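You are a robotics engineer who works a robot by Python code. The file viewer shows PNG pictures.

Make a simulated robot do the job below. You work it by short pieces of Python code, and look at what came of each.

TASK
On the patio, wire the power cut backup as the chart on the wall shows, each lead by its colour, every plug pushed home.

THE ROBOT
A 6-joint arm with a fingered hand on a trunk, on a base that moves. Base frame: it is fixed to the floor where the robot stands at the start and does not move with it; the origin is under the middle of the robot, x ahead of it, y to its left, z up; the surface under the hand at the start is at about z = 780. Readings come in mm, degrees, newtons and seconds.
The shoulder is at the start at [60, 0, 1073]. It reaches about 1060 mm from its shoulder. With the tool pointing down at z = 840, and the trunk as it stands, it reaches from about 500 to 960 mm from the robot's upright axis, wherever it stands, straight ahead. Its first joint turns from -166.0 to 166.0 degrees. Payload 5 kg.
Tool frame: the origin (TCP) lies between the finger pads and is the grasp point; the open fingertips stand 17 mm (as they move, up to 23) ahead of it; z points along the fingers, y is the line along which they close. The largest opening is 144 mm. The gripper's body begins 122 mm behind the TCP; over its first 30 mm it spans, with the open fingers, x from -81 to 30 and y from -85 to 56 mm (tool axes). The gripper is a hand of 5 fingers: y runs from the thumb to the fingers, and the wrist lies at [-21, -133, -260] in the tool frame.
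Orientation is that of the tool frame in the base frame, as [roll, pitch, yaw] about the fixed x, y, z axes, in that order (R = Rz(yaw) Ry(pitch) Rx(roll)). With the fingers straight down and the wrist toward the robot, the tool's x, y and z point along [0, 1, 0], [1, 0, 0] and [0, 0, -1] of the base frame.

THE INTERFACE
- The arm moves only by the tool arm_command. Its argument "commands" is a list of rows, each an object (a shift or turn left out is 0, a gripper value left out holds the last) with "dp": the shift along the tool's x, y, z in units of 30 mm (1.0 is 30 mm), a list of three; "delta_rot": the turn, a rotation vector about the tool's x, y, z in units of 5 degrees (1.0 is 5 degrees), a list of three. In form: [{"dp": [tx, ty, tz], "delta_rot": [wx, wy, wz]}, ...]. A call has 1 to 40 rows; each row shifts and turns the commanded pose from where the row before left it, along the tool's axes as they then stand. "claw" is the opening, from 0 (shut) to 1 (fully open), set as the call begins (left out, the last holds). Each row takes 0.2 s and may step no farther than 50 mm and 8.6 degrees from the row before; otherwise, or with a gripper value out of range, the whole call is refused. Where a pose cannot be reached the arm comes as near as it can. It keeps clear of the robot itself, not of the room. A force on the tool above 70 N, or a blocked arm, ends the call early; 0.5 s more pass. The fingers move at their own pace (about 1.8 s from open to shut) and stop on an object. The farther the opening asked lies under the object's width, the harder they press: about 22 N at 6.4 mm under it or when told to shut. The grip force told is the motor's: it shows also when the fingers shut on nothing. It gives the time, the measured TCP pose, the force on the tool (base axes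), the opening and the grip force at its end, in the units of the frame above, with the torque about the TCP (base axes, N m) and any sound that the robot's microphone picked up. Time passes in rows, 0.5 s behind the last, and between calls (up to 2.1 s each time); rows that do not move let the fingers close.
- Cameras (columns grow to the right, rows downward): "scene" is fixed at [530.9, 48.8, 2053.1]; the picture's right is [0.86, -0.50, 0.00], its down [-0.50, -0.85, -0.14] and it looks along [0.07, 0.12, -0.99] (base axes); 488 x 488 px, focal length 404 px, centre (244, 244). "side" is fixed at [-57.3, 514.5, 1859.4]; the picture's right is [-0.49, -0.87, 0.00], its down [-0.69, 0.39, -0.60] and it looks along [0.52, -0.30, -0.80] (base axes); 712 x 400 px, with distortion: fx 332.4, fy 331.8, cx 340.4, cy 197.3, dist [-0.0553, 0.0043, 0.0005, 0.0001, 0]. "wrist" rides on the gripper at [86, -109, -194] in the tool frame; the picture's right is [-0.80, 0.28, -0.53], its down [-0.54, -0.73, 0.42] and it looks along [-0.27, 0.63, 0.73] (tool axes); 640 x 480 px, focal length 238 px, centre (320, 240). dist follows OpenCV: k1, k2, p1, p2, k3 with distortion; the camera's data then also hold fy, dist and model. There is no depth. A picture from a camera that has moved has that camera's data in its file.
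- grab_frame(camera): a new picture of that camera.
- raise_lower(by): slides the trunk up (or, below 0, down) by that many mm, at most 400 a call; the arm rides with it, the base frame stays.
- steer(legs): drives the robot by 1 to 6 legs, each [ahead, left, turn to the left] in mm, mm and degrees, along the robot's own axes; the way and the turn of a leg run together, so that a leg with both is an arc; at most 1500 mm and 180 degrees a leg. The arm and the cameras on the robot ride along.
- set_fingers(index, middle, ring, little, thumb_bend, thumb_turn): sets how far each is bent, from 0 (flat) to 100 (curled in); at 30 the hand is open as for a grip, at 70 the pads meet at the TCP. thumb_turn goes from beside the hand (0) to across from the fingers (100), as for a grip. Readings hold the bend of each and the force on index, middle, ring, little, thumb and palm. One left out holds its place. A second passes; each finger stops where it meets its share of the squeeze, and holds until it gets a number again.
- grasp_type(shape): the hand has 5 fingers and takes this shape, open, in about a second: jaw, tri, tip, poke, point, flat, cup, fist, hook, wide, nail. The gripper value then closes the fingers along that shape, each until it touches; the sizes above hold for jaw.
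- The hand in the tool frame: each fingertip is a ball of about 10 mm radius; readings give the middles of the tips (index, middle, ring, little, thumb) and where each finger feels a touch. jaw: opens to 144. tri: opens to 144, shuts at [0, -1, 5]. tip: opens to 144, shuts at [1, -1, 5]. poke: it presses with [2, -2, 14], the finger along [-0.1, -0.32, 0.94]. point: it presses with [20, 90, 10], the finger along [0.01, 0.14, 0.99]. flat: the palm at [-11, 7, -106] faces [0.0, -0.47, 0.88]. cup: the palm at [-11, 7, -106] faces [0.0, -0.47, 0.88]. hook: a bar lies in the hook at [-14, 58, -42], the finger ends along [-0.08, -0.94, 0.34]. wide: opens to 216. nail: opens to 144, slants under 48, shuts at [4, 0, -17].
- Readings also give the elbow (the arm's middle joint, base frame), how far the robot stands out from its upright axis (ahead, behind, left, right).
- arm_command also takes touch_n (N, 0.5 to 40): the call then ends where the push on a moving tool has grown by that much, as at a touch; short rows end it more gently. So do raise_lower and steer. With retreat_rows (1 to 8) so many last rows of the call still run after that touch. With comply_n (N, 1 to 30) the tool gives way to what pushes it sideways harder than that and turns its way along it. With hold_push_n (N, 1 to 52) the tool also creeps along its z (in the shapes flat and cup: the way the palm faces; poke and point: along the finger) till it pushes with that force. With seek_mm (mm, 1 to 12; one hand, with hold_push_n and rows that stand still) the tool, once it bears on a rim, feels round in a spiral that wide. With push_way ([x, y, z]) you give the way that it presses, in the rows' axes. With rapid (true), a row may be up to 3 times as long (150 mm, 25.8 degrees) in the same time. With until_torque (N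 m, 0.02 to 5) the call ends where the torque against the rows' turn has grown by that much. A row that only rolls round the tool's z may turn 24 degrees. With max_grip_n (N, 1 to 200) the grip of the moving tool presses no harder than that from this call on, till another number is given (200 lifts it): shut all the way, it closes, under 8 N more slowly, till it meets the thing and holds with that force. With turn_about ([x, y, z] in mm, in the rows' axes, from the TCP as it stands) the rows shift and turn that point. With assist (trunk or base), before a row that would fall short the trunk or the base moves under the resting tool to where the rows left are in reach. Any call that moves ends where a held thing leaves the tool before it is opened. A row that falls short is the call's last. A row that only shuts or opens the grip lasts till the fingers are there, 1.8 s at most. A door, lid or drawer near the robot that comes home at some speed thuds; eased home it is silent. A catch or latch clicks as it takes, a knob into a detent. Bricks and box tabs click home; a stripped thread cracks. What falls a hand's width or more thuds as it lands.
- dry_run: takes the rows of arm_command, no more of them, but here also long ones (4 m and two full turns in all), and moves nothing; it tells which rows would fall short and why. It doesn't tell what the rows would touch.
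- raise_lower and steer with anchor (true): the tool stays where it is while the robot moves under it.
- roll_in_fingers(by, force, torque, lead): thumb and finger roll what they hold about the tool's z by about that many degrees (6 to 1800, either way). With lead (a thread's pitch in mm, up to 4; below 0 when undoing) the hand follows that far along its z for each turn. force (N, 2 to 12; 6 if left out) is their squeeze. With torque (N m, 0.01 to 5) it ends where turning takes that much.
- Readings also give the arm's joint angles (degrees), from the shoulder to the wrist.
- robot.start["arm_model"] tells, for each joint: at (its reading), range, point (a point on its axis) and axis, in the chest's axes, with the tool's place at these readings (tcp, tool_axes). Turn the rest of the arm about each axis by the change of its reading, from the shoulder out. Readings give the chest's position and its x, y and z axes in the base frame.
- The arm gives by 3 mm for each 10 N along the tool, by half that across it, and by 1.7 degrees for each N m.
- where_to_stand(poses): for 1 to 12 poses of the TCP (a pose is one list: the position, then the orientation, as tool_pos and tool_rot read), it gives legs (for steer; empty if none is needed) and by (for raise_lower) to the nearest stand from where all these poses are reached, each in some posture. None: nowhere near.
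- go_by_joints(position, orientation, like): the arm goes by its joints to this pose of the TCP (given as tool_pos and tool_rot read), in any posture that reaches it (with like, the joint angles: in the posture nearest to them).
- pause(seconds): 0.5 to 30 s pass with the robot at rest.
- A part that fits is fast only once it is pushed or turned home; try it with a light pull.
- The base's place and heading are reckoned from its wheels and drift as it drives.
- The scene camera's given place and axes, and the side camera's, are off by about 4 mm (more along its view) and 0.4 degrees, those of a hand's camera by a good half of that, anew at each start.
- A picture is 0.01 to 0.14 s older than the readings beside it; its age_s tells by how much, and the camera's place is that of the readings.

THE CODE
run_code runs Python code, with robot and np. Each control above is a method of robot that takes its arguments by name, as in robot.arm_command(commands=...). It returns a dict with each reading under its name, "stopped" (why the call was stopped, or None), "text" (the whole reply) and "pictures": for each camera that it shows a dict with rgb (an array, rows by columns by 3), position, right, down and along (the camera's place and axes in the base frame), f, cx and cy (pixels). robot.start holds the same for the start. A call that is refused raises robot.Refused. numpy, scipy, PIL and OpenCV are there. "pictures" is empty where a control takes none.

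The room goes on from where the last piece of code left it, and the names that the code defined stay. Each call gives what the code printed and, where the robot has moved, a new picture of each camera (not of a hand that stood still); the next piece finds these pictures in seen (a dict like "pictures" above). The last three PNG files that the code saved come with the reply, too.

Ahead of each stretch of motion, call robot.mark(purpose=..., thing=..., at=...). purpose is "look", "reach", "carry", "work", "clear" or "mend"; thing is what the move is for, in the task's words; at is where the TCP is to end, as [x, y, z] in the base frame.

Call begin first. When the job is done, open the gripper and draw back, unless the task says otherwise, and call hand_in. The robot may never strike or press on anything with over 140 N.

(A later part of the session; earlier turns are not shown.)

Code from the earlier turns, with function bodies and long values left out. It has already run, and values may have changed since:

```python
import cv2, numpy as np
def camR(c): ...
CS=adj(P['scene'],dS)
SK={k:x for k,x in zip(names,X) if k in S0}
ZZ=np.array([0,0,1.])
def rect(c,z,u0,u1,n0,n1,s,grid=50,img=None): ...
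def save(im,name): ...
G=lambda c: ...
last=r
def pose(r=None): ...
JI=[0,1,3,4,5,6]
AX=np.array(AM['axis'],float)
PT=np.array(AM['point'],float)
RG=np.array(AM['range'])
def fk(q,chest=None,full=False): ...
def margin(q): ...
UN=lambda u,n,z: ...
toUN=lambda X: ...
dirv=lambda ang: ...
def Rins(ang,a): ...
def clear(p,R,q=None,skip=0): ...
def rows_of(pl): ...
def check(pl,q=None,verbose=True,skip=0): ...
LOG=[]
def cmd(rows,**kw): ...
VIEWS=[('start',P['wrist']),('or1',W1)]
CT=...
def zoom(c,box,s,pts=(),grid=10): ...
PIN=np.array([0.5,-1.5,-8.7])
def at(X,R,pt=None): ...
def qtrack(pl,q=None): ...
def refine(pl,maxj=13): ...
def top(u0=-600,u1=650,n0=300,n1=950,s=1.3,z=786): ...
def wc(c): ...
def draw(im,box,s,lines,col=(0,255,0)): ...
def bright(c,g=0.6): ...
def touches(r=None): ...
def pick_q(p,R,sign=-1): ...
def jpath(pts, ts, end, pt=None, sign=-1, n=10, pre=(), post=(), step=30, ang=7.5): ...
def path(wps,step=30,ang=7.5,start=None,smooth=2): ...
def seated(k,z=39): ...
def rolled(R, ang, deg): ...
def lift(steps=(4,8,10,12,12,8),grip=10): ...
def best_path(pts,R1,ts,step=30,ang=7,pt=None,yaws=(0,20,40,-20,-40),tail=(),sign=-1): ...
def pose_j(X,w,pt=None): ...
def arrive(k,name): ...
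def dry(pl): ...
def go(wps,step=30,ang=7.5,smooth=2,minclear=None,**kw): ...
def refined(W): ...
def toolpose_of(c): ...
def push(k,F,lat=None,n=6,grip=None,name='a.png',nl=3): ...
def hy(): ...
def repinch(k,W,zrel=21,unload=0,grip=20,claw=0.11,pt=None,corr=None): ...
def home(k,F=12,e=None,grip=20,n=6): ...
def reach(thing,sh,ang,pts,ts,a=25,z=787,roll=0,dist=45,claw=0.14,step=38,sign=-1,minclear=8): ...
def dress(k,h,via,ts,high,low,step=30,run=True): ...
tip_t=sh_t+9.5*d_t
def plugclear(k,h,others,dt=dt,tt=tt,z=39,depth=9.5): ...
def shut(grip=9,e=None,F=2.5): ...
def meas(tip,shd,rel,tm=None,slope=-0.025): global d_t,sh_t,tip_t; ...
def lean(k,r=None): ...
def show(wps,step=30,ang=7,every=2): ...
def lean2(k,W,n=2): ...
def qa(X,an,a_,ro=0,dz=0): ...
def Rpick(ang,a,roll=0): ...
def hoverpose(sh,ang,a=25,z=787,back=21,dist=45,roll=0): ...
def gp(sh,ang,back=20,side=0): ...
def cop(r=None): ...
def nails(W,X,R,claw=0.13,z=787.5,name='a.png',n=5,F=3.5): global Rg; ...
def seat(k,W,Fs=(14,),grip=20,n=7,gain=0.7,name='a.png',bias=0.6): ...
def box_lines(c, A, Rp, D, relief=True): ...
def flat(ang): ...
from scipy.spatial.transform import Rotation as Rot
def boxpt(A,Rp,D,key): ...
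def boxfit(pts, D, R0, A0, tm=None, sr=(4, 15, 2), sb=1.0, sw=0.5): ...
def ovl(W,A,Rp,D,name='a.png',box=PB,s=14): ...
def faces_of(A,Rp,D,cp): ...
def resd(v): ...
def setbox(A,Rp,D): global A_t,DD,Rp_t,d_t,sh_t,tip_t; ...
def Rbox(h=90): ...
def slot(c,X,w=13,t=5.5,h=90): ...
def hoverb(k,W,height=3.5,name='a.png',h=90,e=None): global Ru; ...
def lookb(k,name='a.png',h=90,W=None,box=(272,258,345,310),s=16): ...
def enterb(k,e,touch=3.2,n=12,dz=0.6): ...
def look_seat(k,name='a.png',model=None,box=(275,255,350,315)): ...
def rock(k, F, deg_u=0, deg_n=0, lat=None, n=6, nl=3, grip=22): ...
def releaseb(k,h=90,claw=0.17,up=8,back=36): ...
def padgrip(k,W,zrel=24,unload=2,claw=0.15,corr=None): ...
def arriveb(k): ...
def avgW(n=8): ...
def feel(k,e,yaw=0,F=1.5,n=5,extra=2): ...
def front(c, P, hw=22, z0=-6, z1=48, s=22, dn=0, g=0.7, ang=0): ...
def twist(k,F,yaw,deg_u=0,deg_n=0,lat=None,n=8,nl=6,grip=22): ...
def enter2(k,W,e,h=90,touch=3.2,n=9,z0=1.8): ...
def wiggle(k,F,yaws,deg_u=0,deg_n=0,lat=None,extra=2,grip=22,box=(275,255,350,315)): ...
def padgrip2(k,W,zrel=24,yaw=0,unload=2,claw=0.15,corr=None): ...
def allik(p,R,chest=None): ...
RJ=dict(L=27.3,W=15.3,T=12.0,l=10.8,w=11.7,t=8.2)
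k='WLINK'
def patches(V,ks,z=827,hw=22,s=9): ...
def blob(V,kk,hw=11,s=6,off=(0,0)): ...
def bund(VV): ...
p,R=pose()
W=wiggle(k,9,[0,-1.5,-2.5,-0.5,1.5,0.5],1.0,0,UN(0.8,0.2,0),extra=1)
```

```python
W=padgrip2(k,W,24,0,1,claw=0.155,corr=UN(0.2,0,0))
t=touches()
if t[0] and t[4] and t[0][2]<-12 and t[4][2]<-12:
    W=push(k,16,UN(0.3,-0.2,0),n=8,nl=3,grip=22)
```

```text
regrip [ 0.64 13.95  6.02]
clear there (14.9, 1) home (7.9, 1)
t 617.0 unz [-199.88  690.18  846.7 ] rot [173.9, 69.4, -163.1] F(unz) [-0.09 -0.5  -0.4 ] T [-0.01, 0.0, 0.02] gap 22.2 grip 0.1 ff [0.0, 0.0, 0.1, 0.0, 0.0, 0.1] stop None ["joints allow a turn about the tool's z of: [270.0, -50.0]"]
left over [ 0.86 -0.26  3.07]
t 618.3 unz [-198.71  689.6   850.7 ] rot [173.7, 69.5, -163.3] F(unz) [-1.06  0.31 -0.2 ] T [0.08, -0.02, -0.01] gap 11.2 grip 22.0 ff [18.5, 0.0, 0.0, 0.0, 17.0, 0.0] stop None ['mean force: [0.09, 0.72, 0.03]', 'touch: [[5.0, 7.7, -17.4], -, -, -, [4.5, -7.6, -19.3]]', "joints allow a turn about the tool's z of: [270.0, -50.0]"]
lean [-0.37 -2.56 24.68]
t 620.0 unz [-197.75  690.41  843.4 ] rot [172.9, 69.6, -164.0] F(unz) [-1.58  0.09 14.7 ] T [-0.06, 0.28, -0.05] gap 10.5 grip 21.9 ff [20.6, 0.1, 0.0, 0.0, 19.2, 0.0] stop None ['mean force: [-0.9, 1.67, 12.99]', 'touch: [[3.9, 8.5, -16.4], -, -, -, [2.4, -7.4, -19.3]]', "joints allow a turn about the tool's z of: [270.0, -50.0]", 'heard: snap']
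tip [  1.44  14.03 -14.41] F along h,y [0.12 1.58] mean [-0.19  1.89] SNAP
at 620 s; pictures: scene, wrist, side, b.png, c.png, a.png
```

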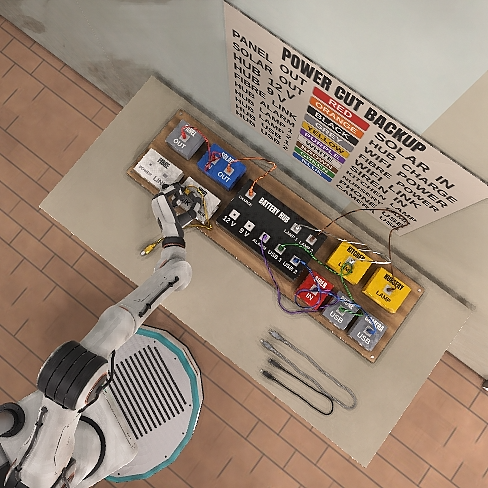

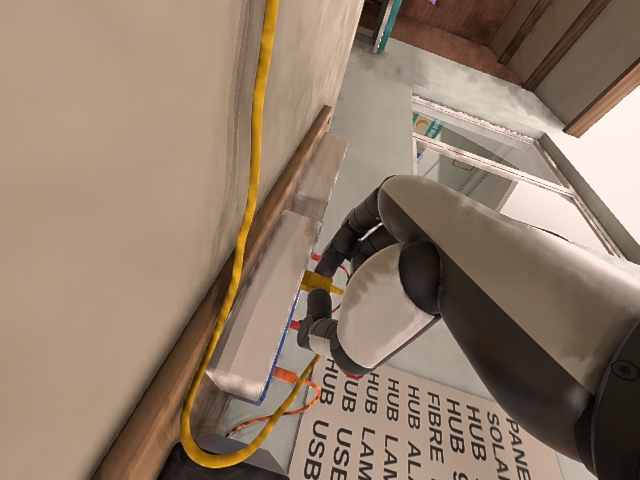

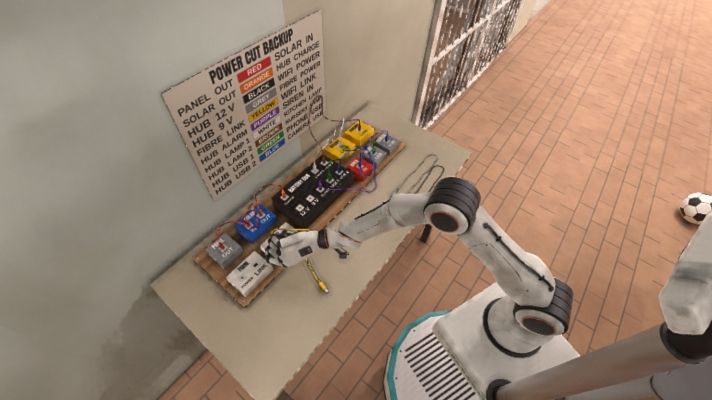

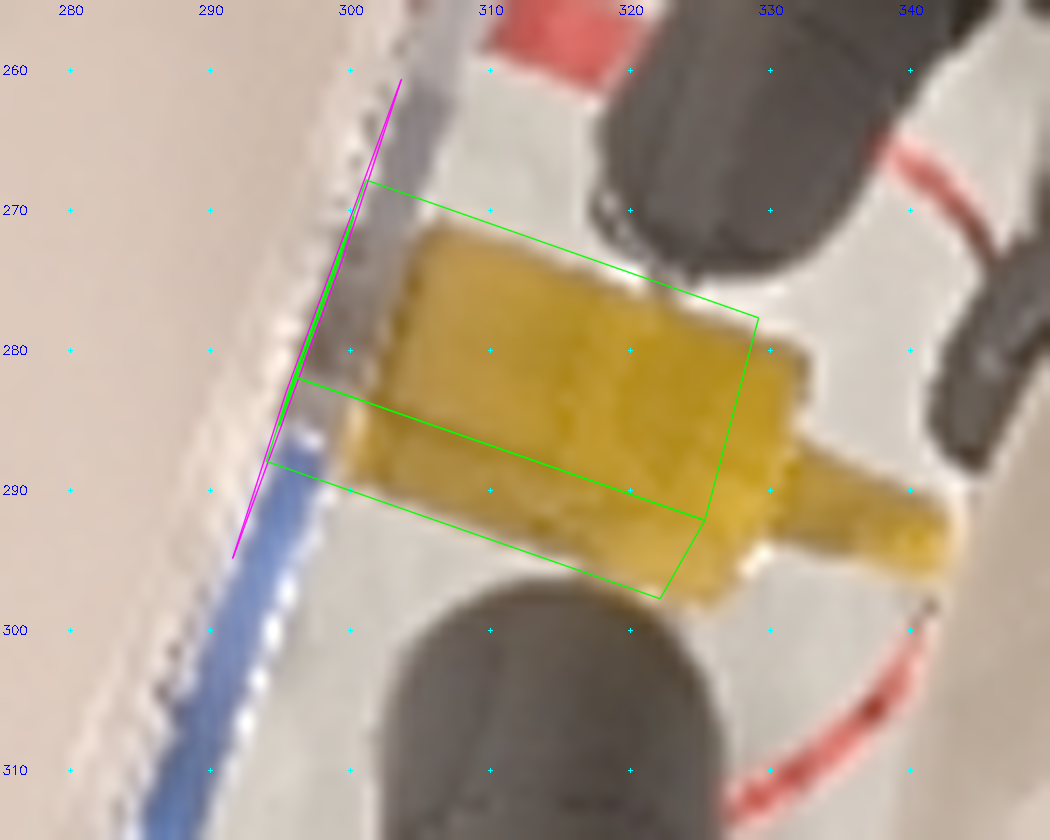

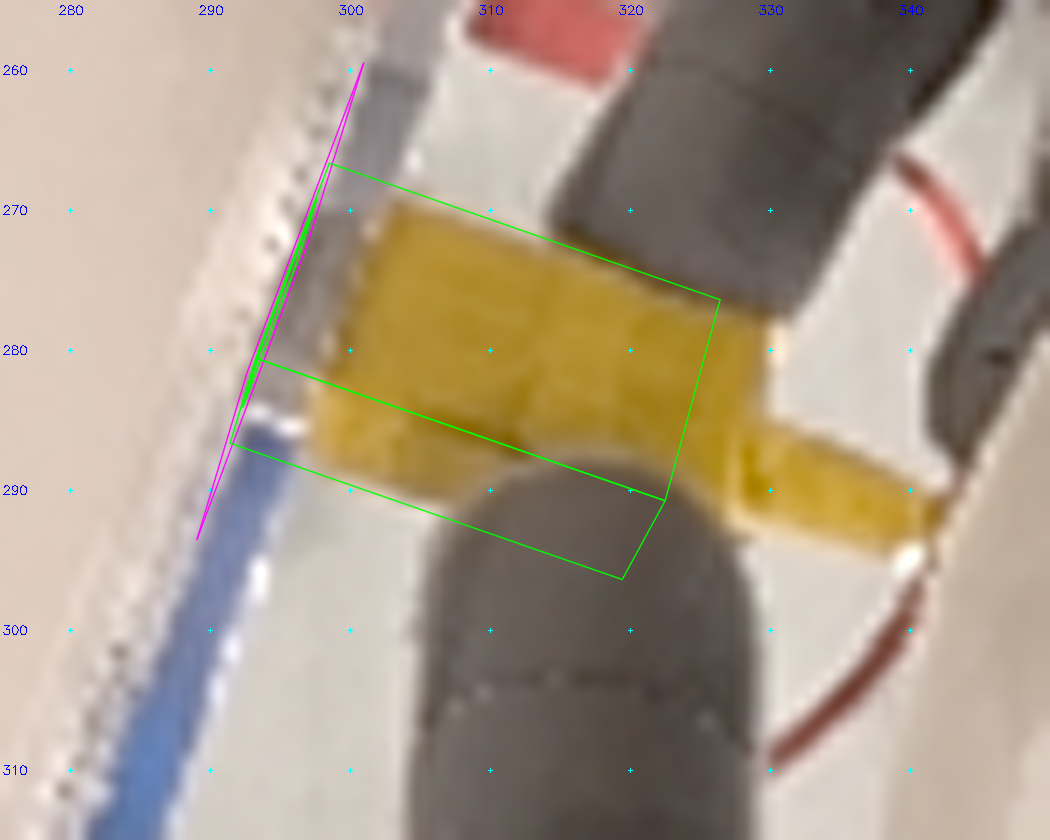

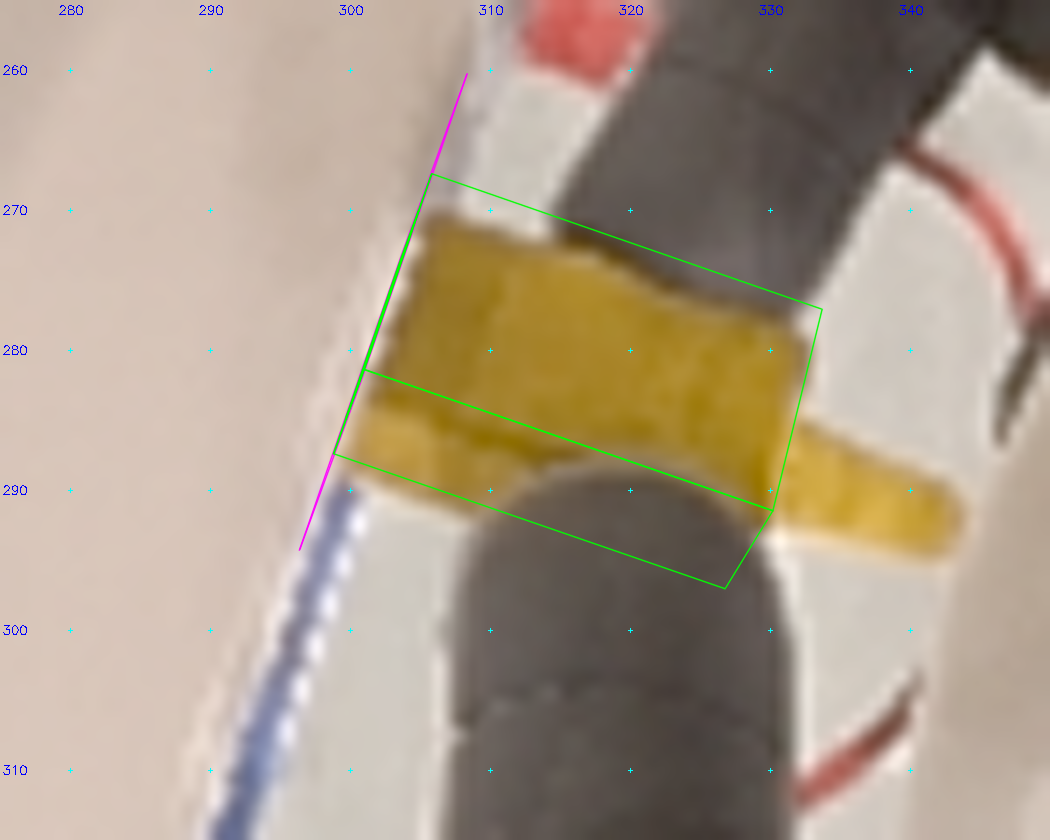

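```python
W=releaseb(k,90,0.17,10,50)
def avgS(n=8): return np.mean([G('scene')['rgb'] for i in range(n)],0).astype(np.uint8)
save(rect(CS,788,-290,-130,380,520,8,grid=10,img=avgS()),'b.png'); save(top(-450,100,330,800,2.5),'c.png')
```

```text
t 622.5 unz [-198.3   641.34  863.8 ] rot [174.2, 69.7, -162.7] F(unz) [1.   0.36 0.2 ] T [0.0, -0.02, 0.02] gap 24.9 grip 0.1 ff [0.0, 0.1, 0.0, 0.0, 0.0, 0.0] stop None ["joints allow a turn about the tool's z of: [280.0, -50.0]"]
at 623 s; pictures: scene, wrist, side, a.png, b.png, c.png
```

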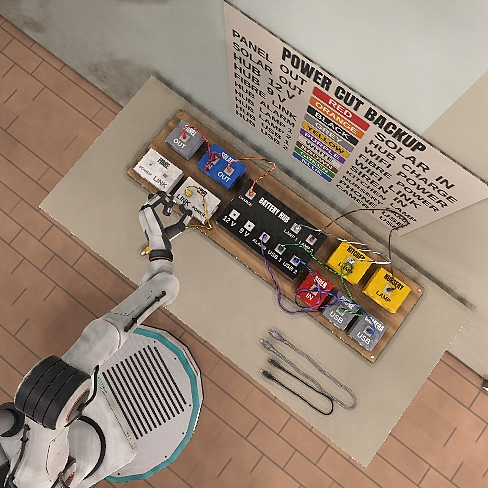

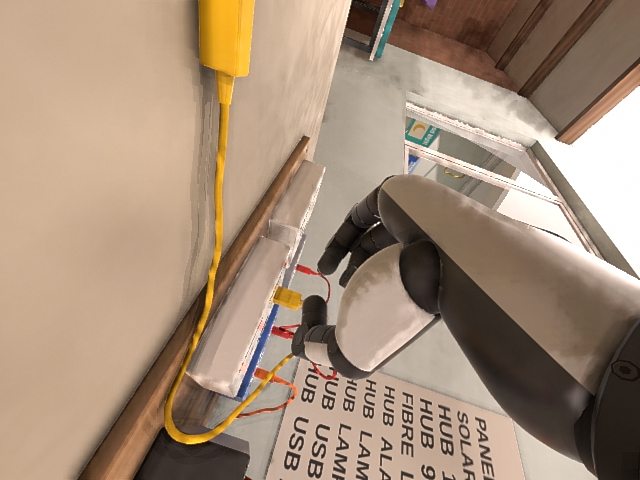

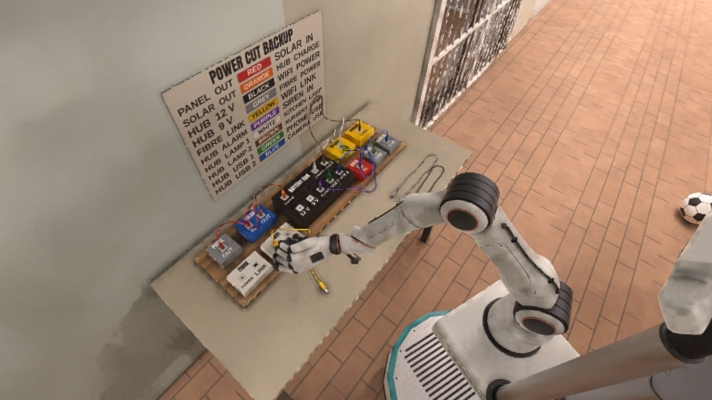

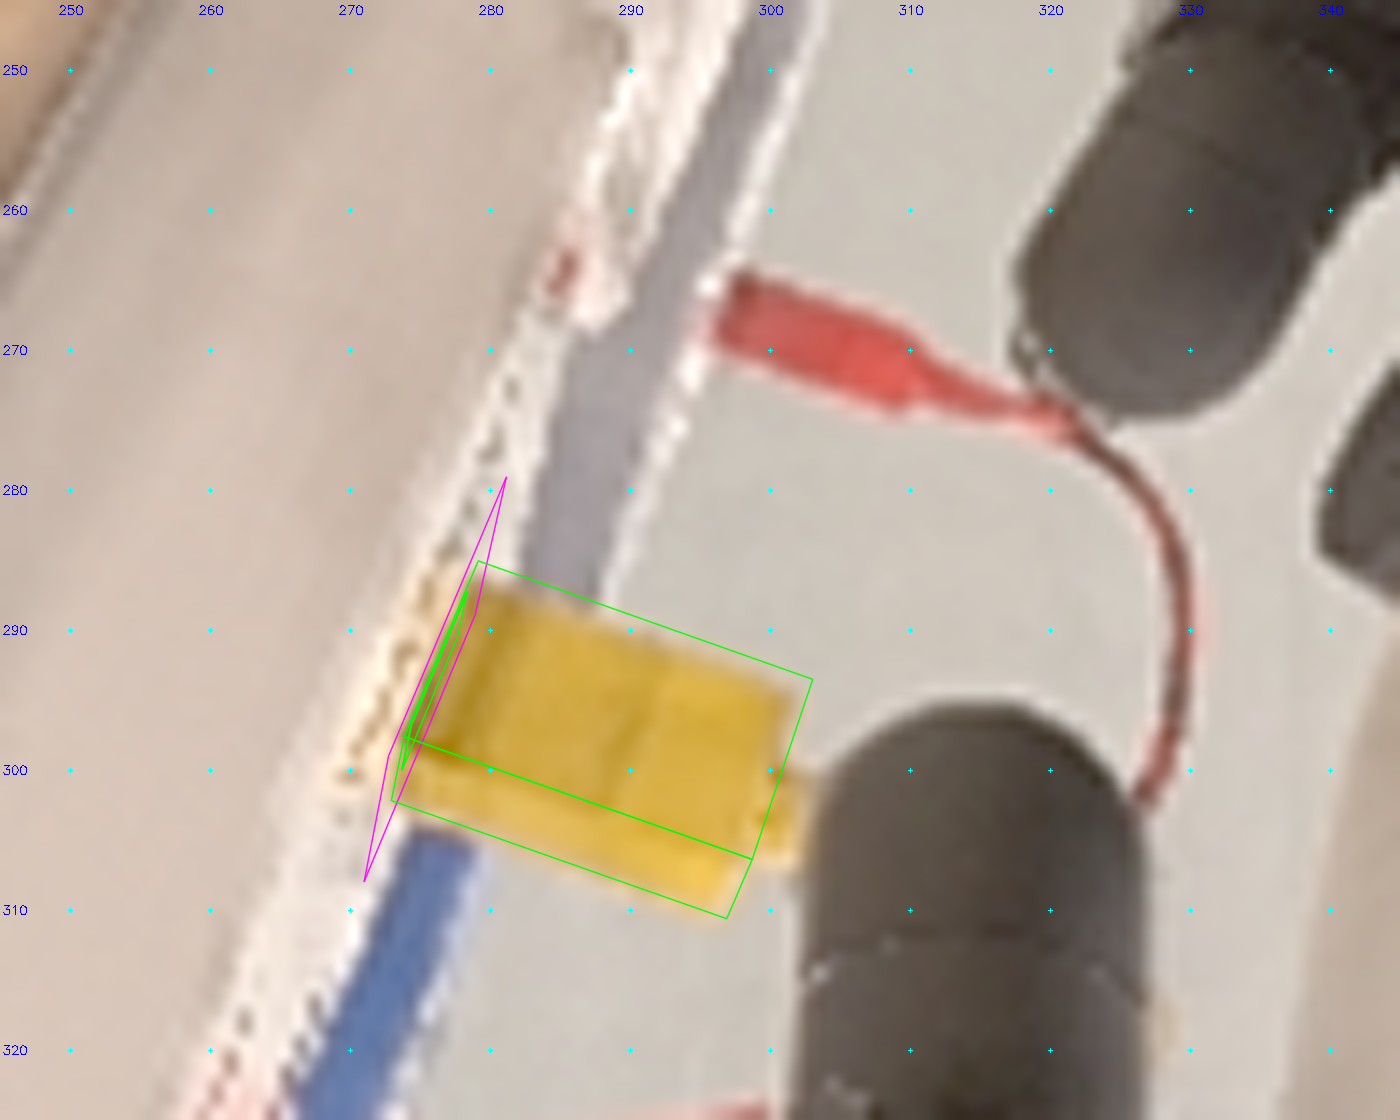

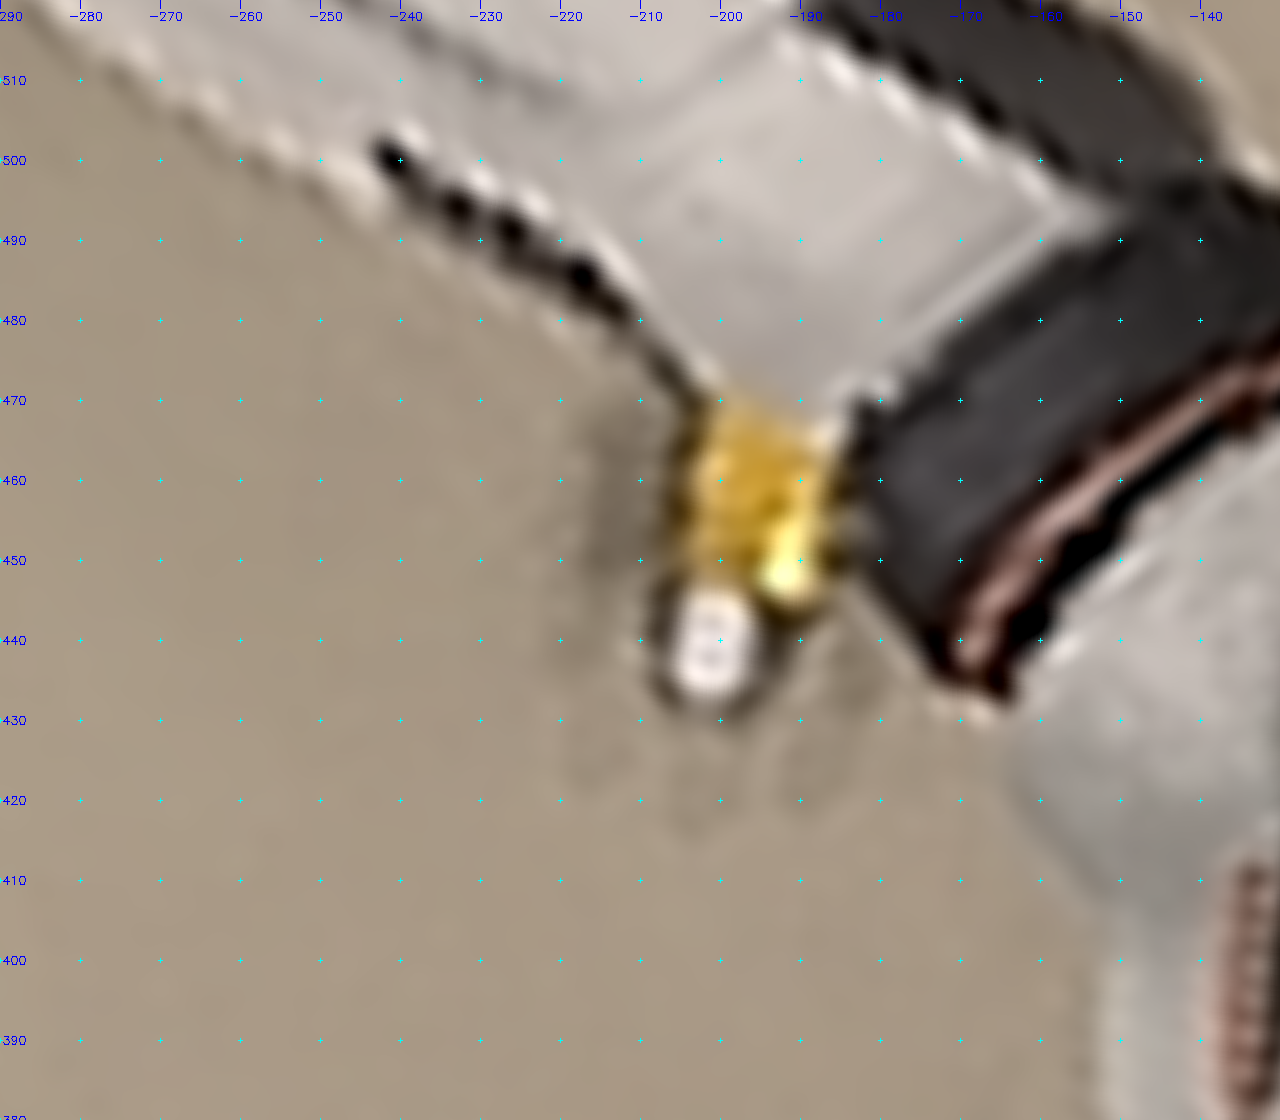

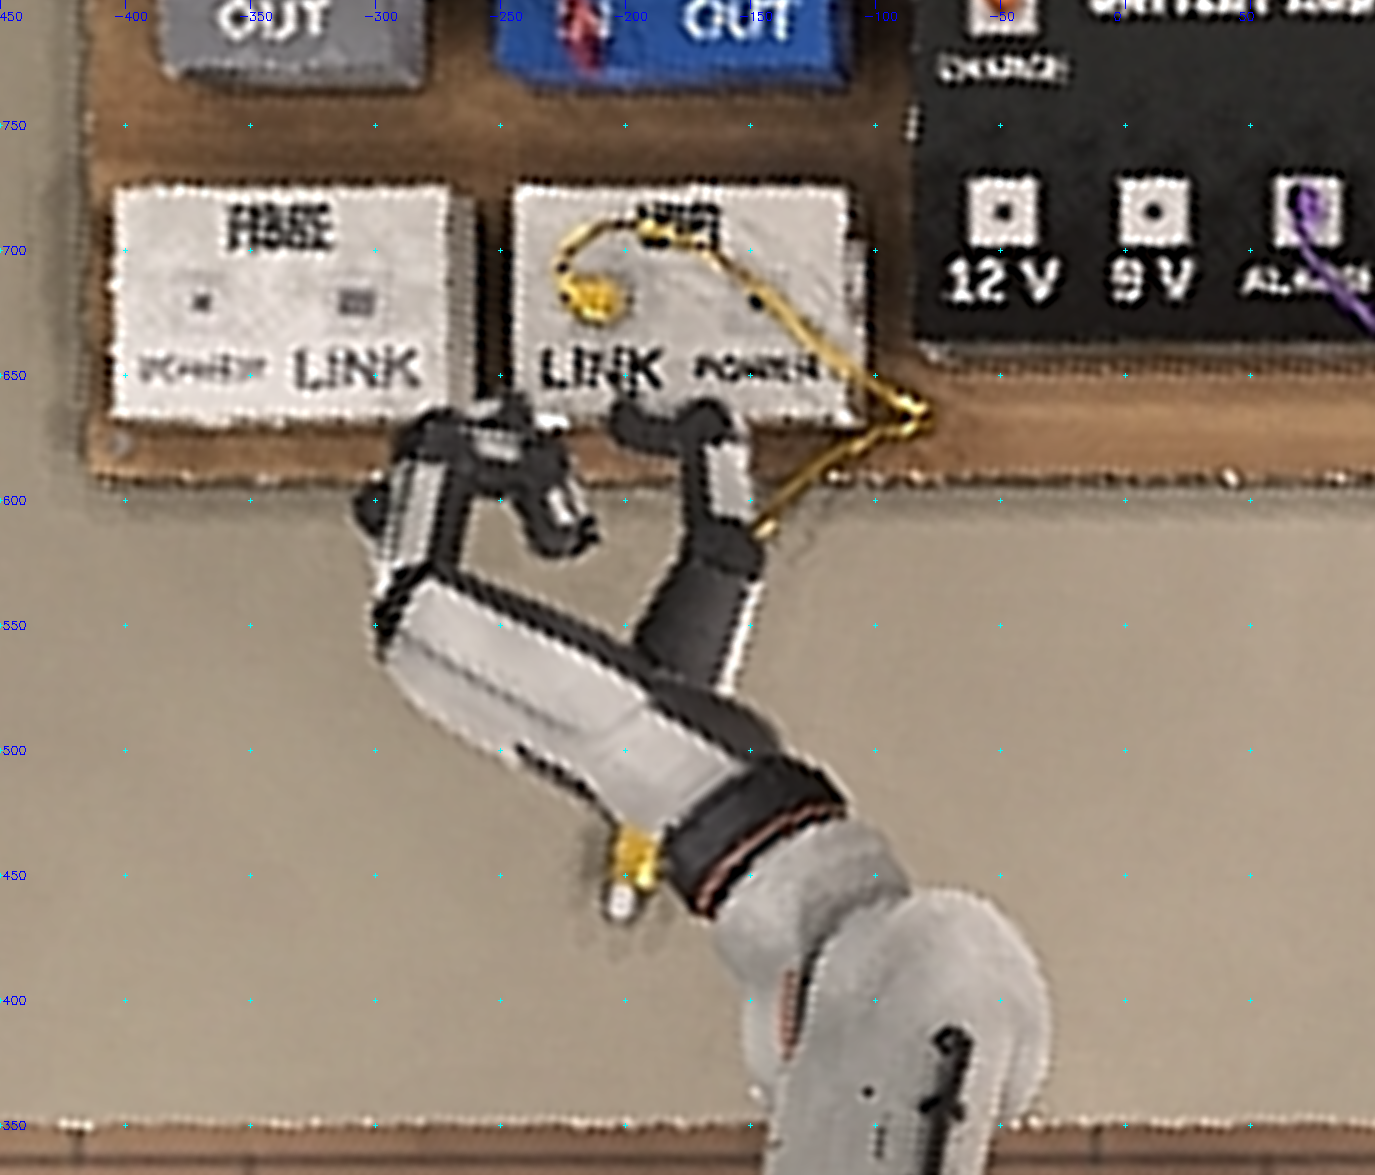

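```python
Wa=avgW(6); c=wc(Wa); box=(170,0,290,130); im=zoom(Wa,box,8)
for Rp,col in ((np.c_[dirv(256),dirv(166),-ZZ],(0,255,0)),(np.c_[dirv(256),ZZ,dirv(166)],(255,0,255))):
    hz=6 if col==(0,255,0) else 7.65
    draw(im,box,8,box_lines(c,UN(-197.5,446,780+hz),Rp,RJ),col)
save(im,'a.png'); print(toUN(c['position']),RG)
for h in (0,-10,10,20,180,170):
    p,R=at(SK['FLINK']+20*ZZ,Rins(h,22)); print(h,[(q[JI].round().tolist(),round(margin(q)),clear(p,R,q)) for q in allik(p,R)])
for a in (17,22): 
    p,R=at(UN(-192,466,787),Rpick(256,a,3.5)); print([(q[JI].round().tolist(),round(margin(q))) for q in allik(p,R)])
```

```text
[-87.82 431.09 846.34] [[-164.  164.]
 [ -84.  118.]
 [   0.    0.]
 [   2.  147.]
 [-164.  164.]
 [-164.  164.]
 [-172.  172.]]
0 []
-10 []
10 []
20 [([-63.0, 74.0, 46.0, 119.0, -78.0, -118.0], 44, (9.1, 0)), ([-63.0, 74.0, 46.0, -105.0, 78.0, 17.0], 44, (9.1, 0))]
180 []
170 []
[([-26.0, 48.0, 89.0, -108.0, -69.0, 98.0], 56), ([-26.0, 48.0, 89.0, 34.0, 69.0, -121.0], 51)]
[([-26.0, 51.0, 84.0, -107.0, -76.0, 104.0], 57), ([-26.0, 51.0, 84.0, 31.0, 76.0, -118.0], 54)]
at 623 s; pictures: a.png
```

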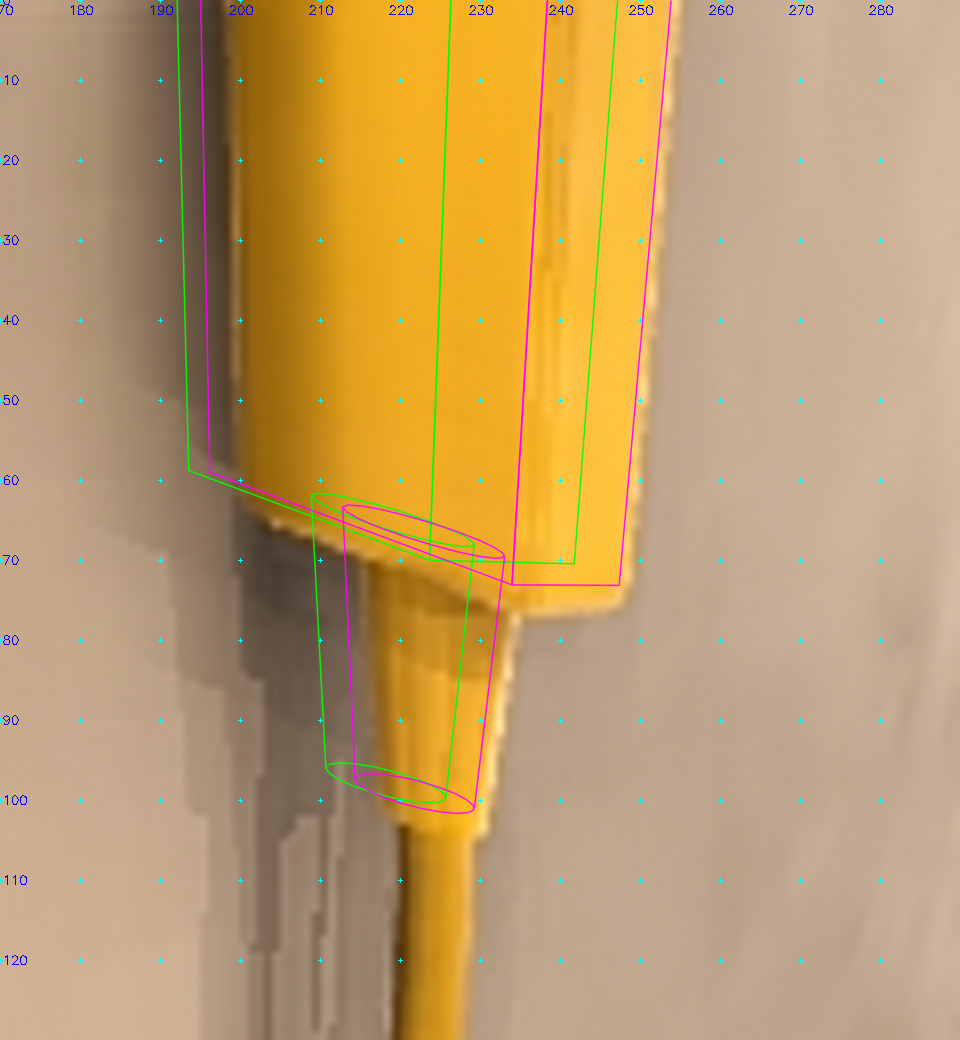

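```python
ch0=np.array(last['chest position'],float)
for du,dn in ((0,80),(0,110),(-40,90),(-60,110),(-120,60)):
    ch=ch0+UN(du,dn,0); p,R=at(SK['FLINK']+20*ZZ,Rins(0,22)); print((du,dn),[(q[JI].round().tolist(),round(margin(q))) for q in allik(p,R,ch)])
    for nm,(p,R) in (('grey',at(UN(303,453,787),Rpick(180,22,3.5))),('black',at(UN(355,383,787),Rpick(183,22,3.5))),('FPOW',at(SK['FPOW']+20*ZZ,Rins(65,22))),('WPOW',at(SK['WPOW']+20*ZZ,Rins(95,22))),('12V',at(SK['12V']+20*ZZ,Rins(60,22)))):
        print('     ',nm,[(q[JI].round().tolist(),round(margin(q))) for q in allik(p,R,ch)])
print([ (l['t'],l['joint angles'][5]) for l in LOG if 'joint angles' in l and l['joint angles'][5]>0][:20])
print(AX,PT)
```

```text
(0, 80) [([-67.0, 87.0, 20.0, 144.0, -110.0, -112.0], 18), ([-67.0, 88.0, 20.0, -107.0, 110.0, -3.0], 18)]
      grey [([31.0, 38.0, 110.0, -95.0, -55.0, 91.0], 37), ([31.0, 38.0, 110.0, 56.0, 56.0, -118.0], 37)]
      black [([41.0, 39.0, 107.0, -102.0, -64.0, 92.0], 40), ([41.0, 39.0, 107.0, 44.0, 64.0, -122.0], 40)]
      FPOW [([-62.0, 47.0, 101.0, 51.0, -52.0, -82.0], 46), ([-62.0, 47.0, 101.0, -157.0, 52.0, 70.0], 7)]
      WPOW [([-22.0, 39.0, 117.0, -34.0, -66.0, -39.0], 30), ([-22.0, 39.0, 117.0, 110.0, 66.0, 105.0], 30)]
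      12V [([-29.0, 34.0, 121.0, 12.0, -55.0, -61.0], 26), ([-29.0, 34.0, 121.0, 163.0, 55.0, 90.0], 1)]
(0, 110) [([-68.0, 77.0, 40.0, 143.0, -108.0, -104.0], 21), ([-68.0, 77.0, 40.0, -105.0, 108.0, 7.0], 38)]
      grey [([34.0, 36.0, 113.0, -95.0, -56.0, 89.0], 34), ([34.0, 36.0, 113.0, 55.0, 56.0, -121.0], 34)]
      black [([44.0, 38.0, 109.0, -103.0, -65.0, 90.0], 38), ([44.0, 38.0, 109.0, 42.0, 65.0, -125.0], 38)]
      FPOW [([-64.0, 44.0, 106.0, 53.0, -55.0, -80.0], 41), ([-64.0, 44.0, 106.0, -157.0, 56.0, 70.0], 7)]
      WPOW [([-22.0, 37.0, 122.0, -31.0, -69.0, -41.0], 25), ([-22.0, 37.0, 122.0, 111.0, 69.0, 101.0], 25)]
      12V [([-29.0, 31.0, 126.0, 14.0, -59.0, -60.0], 21), ([-29.0, 31.0, 126.0, 163.0, 59.0, 89.0], 1)]
(-40, 90) [([-65.0, 73.0, 47.0, 139.0, -102.0, -104.0], 25), ([-65.0, 73.0, 47.0, -105.0, 102.0, 13.0], 45)]
      grey [([35.0, 40.0, 105.0, -98.0, -59.0, 95.0], 42), ([35.0, 40.0, 105.0, 50.0, 59.0, -117.0], 42)]
      black [([44.0, 43.0, 100.0, -104.0, -68.0, 96.0], 47), ([44.0, 43.0, 100.0, 39.0, 68.0, -121.0], 47)]
      FPOW [([-59.0, 43.0, 108.0, 46.0, -55.0, -77.0], 39), ([-59.0, 43.0, 108.0, -163.0, 55.0, 74.0], 1)]
      WPOW [([-17.0, 39.0, 119.0, -38.0, -69.0, -38.0], 28), ([-17.0, 39.0, 119.0, 104.0, 69.0, 104.0], 28)]
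      12V [([-24.0, 33.0, 123.0, 6.0, -57.0, -57.0], 24), ([-24.0, 33.0, 123.0, 156.0, 57.0, 92.0], 8)]
(-60, 110) [([-65.0, 67.0, 59.0, 137.0, -100.0, -99.0], 27), ([-65.0, 67.0, 59.0, -104.0, 100.0, 19.0], 51)]
      grey [([38.0, 41.0, 103.0, -100.0, -61.0, 95.0], 44), ([38.0, 41.0, 103.0, 47.0, 61.0, -118.0], 44)]
      black [([46.0, 44.0, 98.0, -106.0, -70.0, 97.0], 49), ([46.0, 44.0, 98.0, 36.0, 70.0, -122.0], 49)]
      FPOW [([-59.0, 41.0, 113.0, 45.0, -58.0, -74.0], 34), ([-59.0, 41.0, 113.0, -166.0, 58.0, 75.0], -2)]
      WPOW [([-14.0, 37.0, 122.0, -39.0, -71.0, -38.0], 25), ([-14.0, 37.0, 122.0, 101.0, 71.0, 102.0], 25)]
      12V [([-21.0, 31.0, 127.0, 4.0, -59.0, -56.0], 20), ([-21.0, 31.0, 127.0, 152.0, 59.0, 92.0], 12)]
(-120, 60) [([-59.0, 67.0, 59.0, 131.0, -93.0, -104.0], 33), ([-59.0, 67.0, 59.0, -105.0, 93.0, 21.0], 51)]
      grey [([36.0, 50.0, 86.0, -103.0, -65.0, 106.0], 61), ([36.0, 50.0, 86.0, 41.0, 65.0, -109.0], 61)]
      black [([44.0, 53.0, 80.0, -107.0, -75.0, 107.0], 57), ([44.0, 53.0, 80.0, 32.0, 75.0, -115.0], 57)]
      FPOW [([-50.0, 42.0, 112.0, 33.0, -55.0, -70.0], 35), ([-50.0, 42.0, 112.0, -176.0, 55.0, 81.0], -12)]
      WPOW [([-8.0, 42.0, 111.0, -49.0, -71.0, -31.0], 36), ([-8.0, 42.0, 111.0, 92.0, 71.0, 110.0], 36)]
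      12V [([-14.0, 36.0, 117.0, -8.0, -55.0, -51.0], 30), ([-14.0, 36.0, 117.0, 143.0, 55.0, 100.0], 21)]
[(81.3, 40.6), (82.7, 54.0), (85.0, 54.5), (86.7, 55.0), (88.8, 55.1), (91.2, 56.4), (92.9, 55.5), (95.7, 55.4), (97.6, 54.4), (98.9, 55.2), (101.3, 56.9), (103.4, 50.2), (104.4, 49.1), (106.1, 49.2), (107.5, 49.5), (110.0, 50.0)]
[[ 0.   -0.   -1.  ]
 [ 0.73  0.69  0.  ]
 [ 0.    0.    0.  ]
 [ 0.73  0.69  0.  ]
 [ 0.64 -0.68 -0.36]
 [ 0.98  0.13  0.12]
 [ 0.6  -0.   -0.8 ]] [[  59.9    0.1 -173.1]
 [  59.8    0.1   -1.5]
 [  47.7   12.9  103.2]
 [  45.8   14.9  353.8]
 [ 139.7  -84.3  342.5]
 [ 318.3 -272.9  240.9]
 [ 360.5 -272.9  185. ]]
at 623 s; pictures: none, as the robot has not moved
```

```python
sh=(-197.5,447); ang=256
end=hoverpose(sh,ang,22,790,roll=3.5,dist=48,back=18)
q1=pick_q(*end,sign=1); q0=np.array(last['joint angles'],float); print(q0,q1.round(),toUN(end[0]+end[1]@PIN))
def showq(q0,q1,n=12):
    for f in np.linspace(0,1,n+1):
        q=q0+(q1-q0)*f; p,R=fk(q); z=toUN(R[:,2]); print(toUN(p+R@PIN).round(),'fingers',round(np.degrees(np.arctan2(z[1],z[0]))),round(np.degrees(np.arcsin(z[2]))),'x',toUN(R[:,0]).round(2),'cam',toUN(p+R@np.array([86,-109,-194])).round(),q[JI].round(),clear(p,R,q))
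showq(q0,q1)
print('same branch'); showq(q0,pick_q(*end,sign=-1))
```

```text
[-30.8  41.2   0.  111.1 -22.6 -61.4 -41.8] [ -24.   44.    0.   88.   27.   79. -118.] [-169.74  456.6   837.16]
[-197.  634.  866.] fingers 92 -20 x [-0.03 -0.34 -0.94] cam [-86. 432. 846.] [-31.  41. 111. -23. -61. -42.] (27.4, 1)
[-147.  655.  844.] fingers 81 -24 x [-0.01 -0.41 -0.91] cam [-70. 438. 848.] [-30.  41. 109. -18. -50. -48.] (5.8, 0)
[-101.  663.  822.] fingers 70 -29 x [-0.02 -0.5  -0.87] cam [-56. 438. 852.] [-30.  42. 107. -14. -38. -55.] (-12.0, 2)
[-62. 657. 800.] fingers 60 -34 x [-0.04 -0.6  -0.8 ] cam [-46. 435. 858.] [-29.  42. 105. -10. -26. -61.] (-13.9, 3)
[-32. 641. 779.] fingers 50 -39 x [-0.09 -0.69 -0.71] cam [-40. 428. 867.] [-28.  42. 103.  -6. -14. -67.] (-14.0, 3)
[-15. 618. 760.] fingers 40 -45 x [-0.15 -0.78 -0.61] cam [-38. 421. 879.] [-28.  43. 101.  -2.  -3. -74.] (-14.0, 3)
[ -9. 589. 746.] fingers 29 -52 x [-0.21 -0.85 -0.48] cam [-40. 414. 894.] [-27.  43.  99.   2.   9. -80.] (-14.0, 3)
[-16. 559. 739.] fingers 18 -58 x [-0.27 -0.91 -0.33] cam [-44. 409. 912.] [-27.  43.  97.   6.  21. -86.] (-14.0, 3)
[-35. 529. 739.] fingers 4 -65 x [-0.31 -0.94 -0.18] cam [-49. 406. 933.] [-26.  43.  95.  11.  33. -93.] (-14.0, 3)
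[-62. 502. 748.] fingers -16 -71 x [-0.33 -0.95 -0.02] cam [-54. 405. 957.] [-25.  44.  93.  15.  44. -99.] (-12.0, 2)
[-96. 481. 767.] fingers -47 -74 x [-0.31 -0.94  0.13] cam [-57. 408. 982.] [ -25.   44.   91.   19.   56. -105.] (-11.0, 1)
[-133.  465.  797.] fingers -85 -73 x [-0.27 -0.92  0.27] cam [ -58.  412. 1008.] [ -24.   44.   89.   23.   68. -112.] (13.9, 0)
[-170.  457.  837.] fingers -113 -68 x [-0.2  -0.91  0.37] cam [ -56.  418. 1034.] [ -24.   44.   88.   27.   79. -118.] (54.9, 1)
same branch
[-197.  634.  866.] fingers 92 -20 x [-0.03 -0.34 -0.94] cam [-86. 432. 846.] [-31.  41. 111. -23. -61. -42.] (27.4, 1)
[-218.  628.  869.] fingers 98 -24 x [-0.1  -0.43 -0.9 ] cam [-97. 432. 854.] [-30.  41. 109. -30. -63. -29.] (29.8, 5)
[-236.  618.  871.] fingers 104 -29 x [-0.15 -0.52 -0.84] cam [-104.  428.  863.] [-30.  42. 107. -37. -64. -17.] (29.8, 5)
[-250.  605.  871.] fingers 112 -34 x [-0.17 -0.62 -0.76] cam [-108.  423.  875.] [-29.  42. 105. -44. -66.  -5.] (31.9, 5)
[-260.  589.  869.] fingers 119 -40 x [-0.17 -0.72 -0.67] cam [-107.  417.  888.] [-28.  42. 103. -51. -67.   8.] (38.2, 5)
[-266.  571.  866.] fingers 127 -45 x [-0.15 -0.82 -0.56] cam [-104.  411.  903.] [-28.  43. 101. -58. -69.  20.] (49.1, 5)
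[-266.  552.  862.] fingers 136 -51 x [-0.12 -0.89 -0.43] cam [-98. 406. 920.] [-27.  43.  99. -65. -70.  33.] (61.0, 5)
[-261.  533.  857.] fingers 146 -57 x [-0.09 -0.95 -0.29] cam [-90. 402. 938.] [-27.  43.  97. -72. -72.  45.] (57.1, 5)
[-252.  514.  852.] fingers 159 -63 x [-0.07 -0.99 -0.15] cam [-81. 400. 957.] [-26.  43.  95. -79. -73.  57.] (54.0, 5)
[-237.  497.  847.] fingers 176 -68 x [-0.06 -1.   -0.  ] cam [-72. 401. 977.] [-25.  44.  93. -86. -75.  70.] (52.2, 5)
[-218.  481.  843.] fingers -161 -71 x [-0.08 -0.99  0.14] cam [-65. 404. 997.] [-25.  44.  91. -94. -76.  82.] (52.1, 5)
[-195.  467.  839.] fingers -135 -71 x [-0.12 -0.96  0.27] cam [ -59.  410. 1016.] [ -24.   44.   89. -101.  -78.   95.] (54.0, 5)
[-170.  457.  837.] fingers -113 -68 x [-0.2  -0.91  0.37] cam [ -56.  418. 1034.] [ -24.   44.   88. -108.  -79.  107.] (54.9, 1)
at 623 s; pictures: none, as the robot has not moved
```

```python
wps=jpath([UN(-195,590,885),UN(-180,510,885)],[0.15,0.7],end,sign=1)
show(wps,30,7.5,1)
pl=refine(path(wps,30,7.5)); print(robot.dry_run(commands=rows_of(pl)[:40])['text'])
```

```text
[-197.  633.  866.] plug [-0.02  0.01 -1.  ] fingers 92 -20 [-31.  41. 111. -23. -61. -42.] (27.7, 1)
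[-196.  627.  869.] plug [ 0.01 -0.01 -1.  ] fingers 90 -21 [-32.  39. 113. -22. -58. -43.] (31.1, 1)
[-196.  609.  877.] plug [ 0.06 -0.07 -1.  ] fingers 85 -24 [-35.  34. 116. -19. -49. -48.] (42.8, 0)
[-194.  591.  883.] plug [ 0.12 -0.14 -0.98] fingers 79 -28 [-38.  29. 119. -15. -39. -53.] (56.0, 0)
[-192.  576.  885.] plug [ 0.17 -0.24 -0.96] fingers 73 -32 [-41.  26. 119. -11. -26. -60.] (66.4, 0)
[-190.  563.  885.] plug [ 0.19 -0.35 -0.92] fingers 66 -37 [-43.  24. 117.  -8. -14. -66.] (75.0, 0)
[-188.  550.  885.] plug [ 0.19 -0.47 -0.87] fingers 60 -42 [-43.  23. 114. -17.  -2. -59.] (82.3, 9)
[-187.  545.  885.] plug [ 0.18 -0.51 -0.84] fingers 57 -45 [-43.  23. 112.  11.   4. -87.] (84.5, 9)
[-186.  540.  885.] plug [ 0.16 -0.56 -0.81] fingers 55 -48 [-43.  23. 111.   5.   9. -82.] (86.8, 9)
[-183.  529.  885.] plug [ 0.12 -0.66 -0.74] fingers 49 -54 [-42.  24. 107.   7.  19. -87.] (89.4, 11)
[-182.  518.  885.] plug [ 0.07 -0.75 -0.66] fingers 42 -61 [-40.  25. 104.  10.  29. -92.] (91.7, 11)
[-180.  508.  882.] plug [ 0.02 -0.82 -0.57] fingers 34 -67 [-38.  27. 100.  13.  38. -96.] (92.4, 11)
[-178.  499.  876.] plug [-0.02 -0.87 -0.49] fingers 23 -73 [ -36.   29.   98.   15.   46. -100.] (89.0, 0)
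[-176.  490.  867.] plug [-0.07 -0.92 -0.39] fingers 3 -78 [ -34.   32.   95.   18.   53. -104.] (81.7, 0)
[-174.  481.  859.] plug [-0.12 -0.95 -0.28] fingers -36 -81 [ -31.   35.   93.   21.   60. -108.] (74.9, 0)
[-173.  472.  851.] plug [-0.16 -0.97 -0.18] fingers -78 -79 [ -28.   38.   91.   23.   67. -112.] (68.6, 0)
[-171.  465.  845.] plug [-0.19 -0.98 -0.09] fingers -99 -74 [ -26.   41.   89.   25.   73. -115.] (63.3, 0)
[-170.  459.  839.] plug [-0.21 -0.98 -0.01] fingers -110 -70 [ -24.   43.   88.   27.   78. -117.] (57.1, 1)
[-170.  457.  837.] plug [-0.22 -0.97  0.02] fingers -113 -68 [ -24.   44.   88.   27.   79. -118.] (54.9, 1)
rows 18 ik True margin 28 jump 29 |j6|min 2 clear (27.7, 1) end [ -24.   44.   88.   27.   79. -118.]
every row is in reach
fingertips at the last pose, as now bent (base frame): [[359.0, 349.0, 847.0], [396.0, 324.0, 887.0], [422.0, 322.0, 888.0], [441.0, 323.0, 891.0], [366.0, 303.0, 846.0]]
at 623 s; pictures: scene, wrist, side
```

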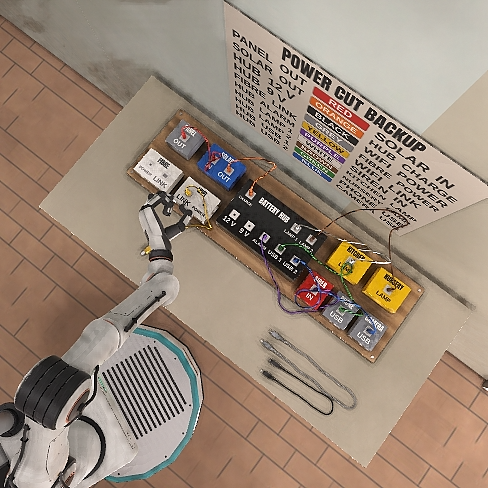

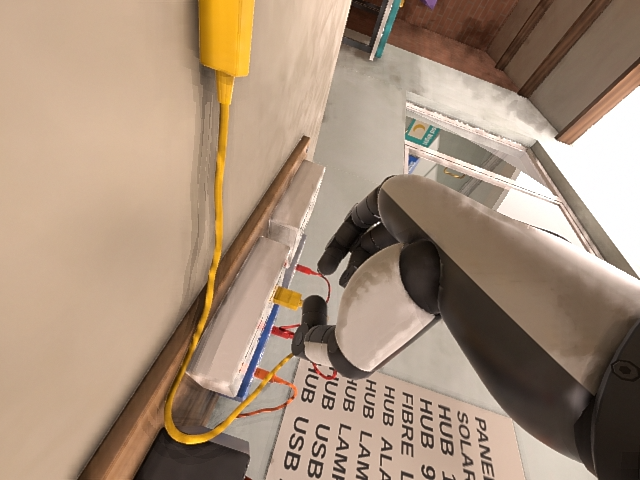

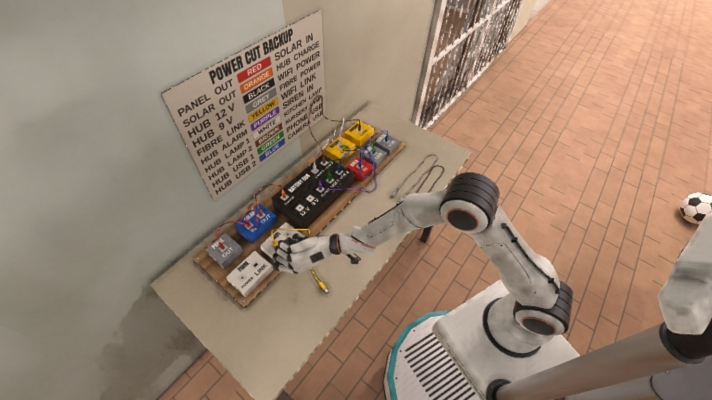

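```python
best=None
for a_ in np.arange(6.6,8.2,0.1):
    pl=path(wps,30,a_); ok,q,cl,j=check(pl,verbose=False); qs,_=qtrack(pl); m6=np.abs(np.array(qs)[:,5]).min()
    if ok and q[5]>0 and (best is None or m6>best[0]): best=(m6,j,a_,pl)
print(best[:3]); pl=best[3]; assert dry(pl)
robot.mark(purpose='reach',thing='yellow lead, free plug',at=UN(-194,463,778).round().tolist())
r=cmd(rows_of(pl),claw=0.15); print(last['joint angles'])
W=avgW(6); VIEWS.append(('yellow2',W)); c=wc(W)
save(rect(c,795,-240,-150,415,505,11,grid=10),'a.png'); save(zoom(bright(W,.85),(250,235,350,325),12),'c.png')
```

```text
(np.float64(5.1401252072807235), np.float64(14.24851606753434), np.float64(6.999999999999998))
t 624.2 unz [-184.56  554.86  879.9 ] rot [-156.1, 42.5, -155.4] F(unz) [0.35 0.08 0.7 ] T [-0.01, 0.02, -0.01] gap 21.6 grip 0.2 ff [0.0, 0.0, 0.0, 0.0, 0.1, 0.1] stop None ["out of reach, approached as far as the arm can: row 7 (row 7: the arm can't take that pose from this posture; short by 8.0 mm and 4.0 degrees)", "joints allow a turn about the tool's z of: [0.0, 0.0]"]
[-43.4, 23.4, 0.0, 113.8, -13.8, -1.5, -61.8]
at 624 s; pictures: scene, wrist, side, a.png, c.png
```

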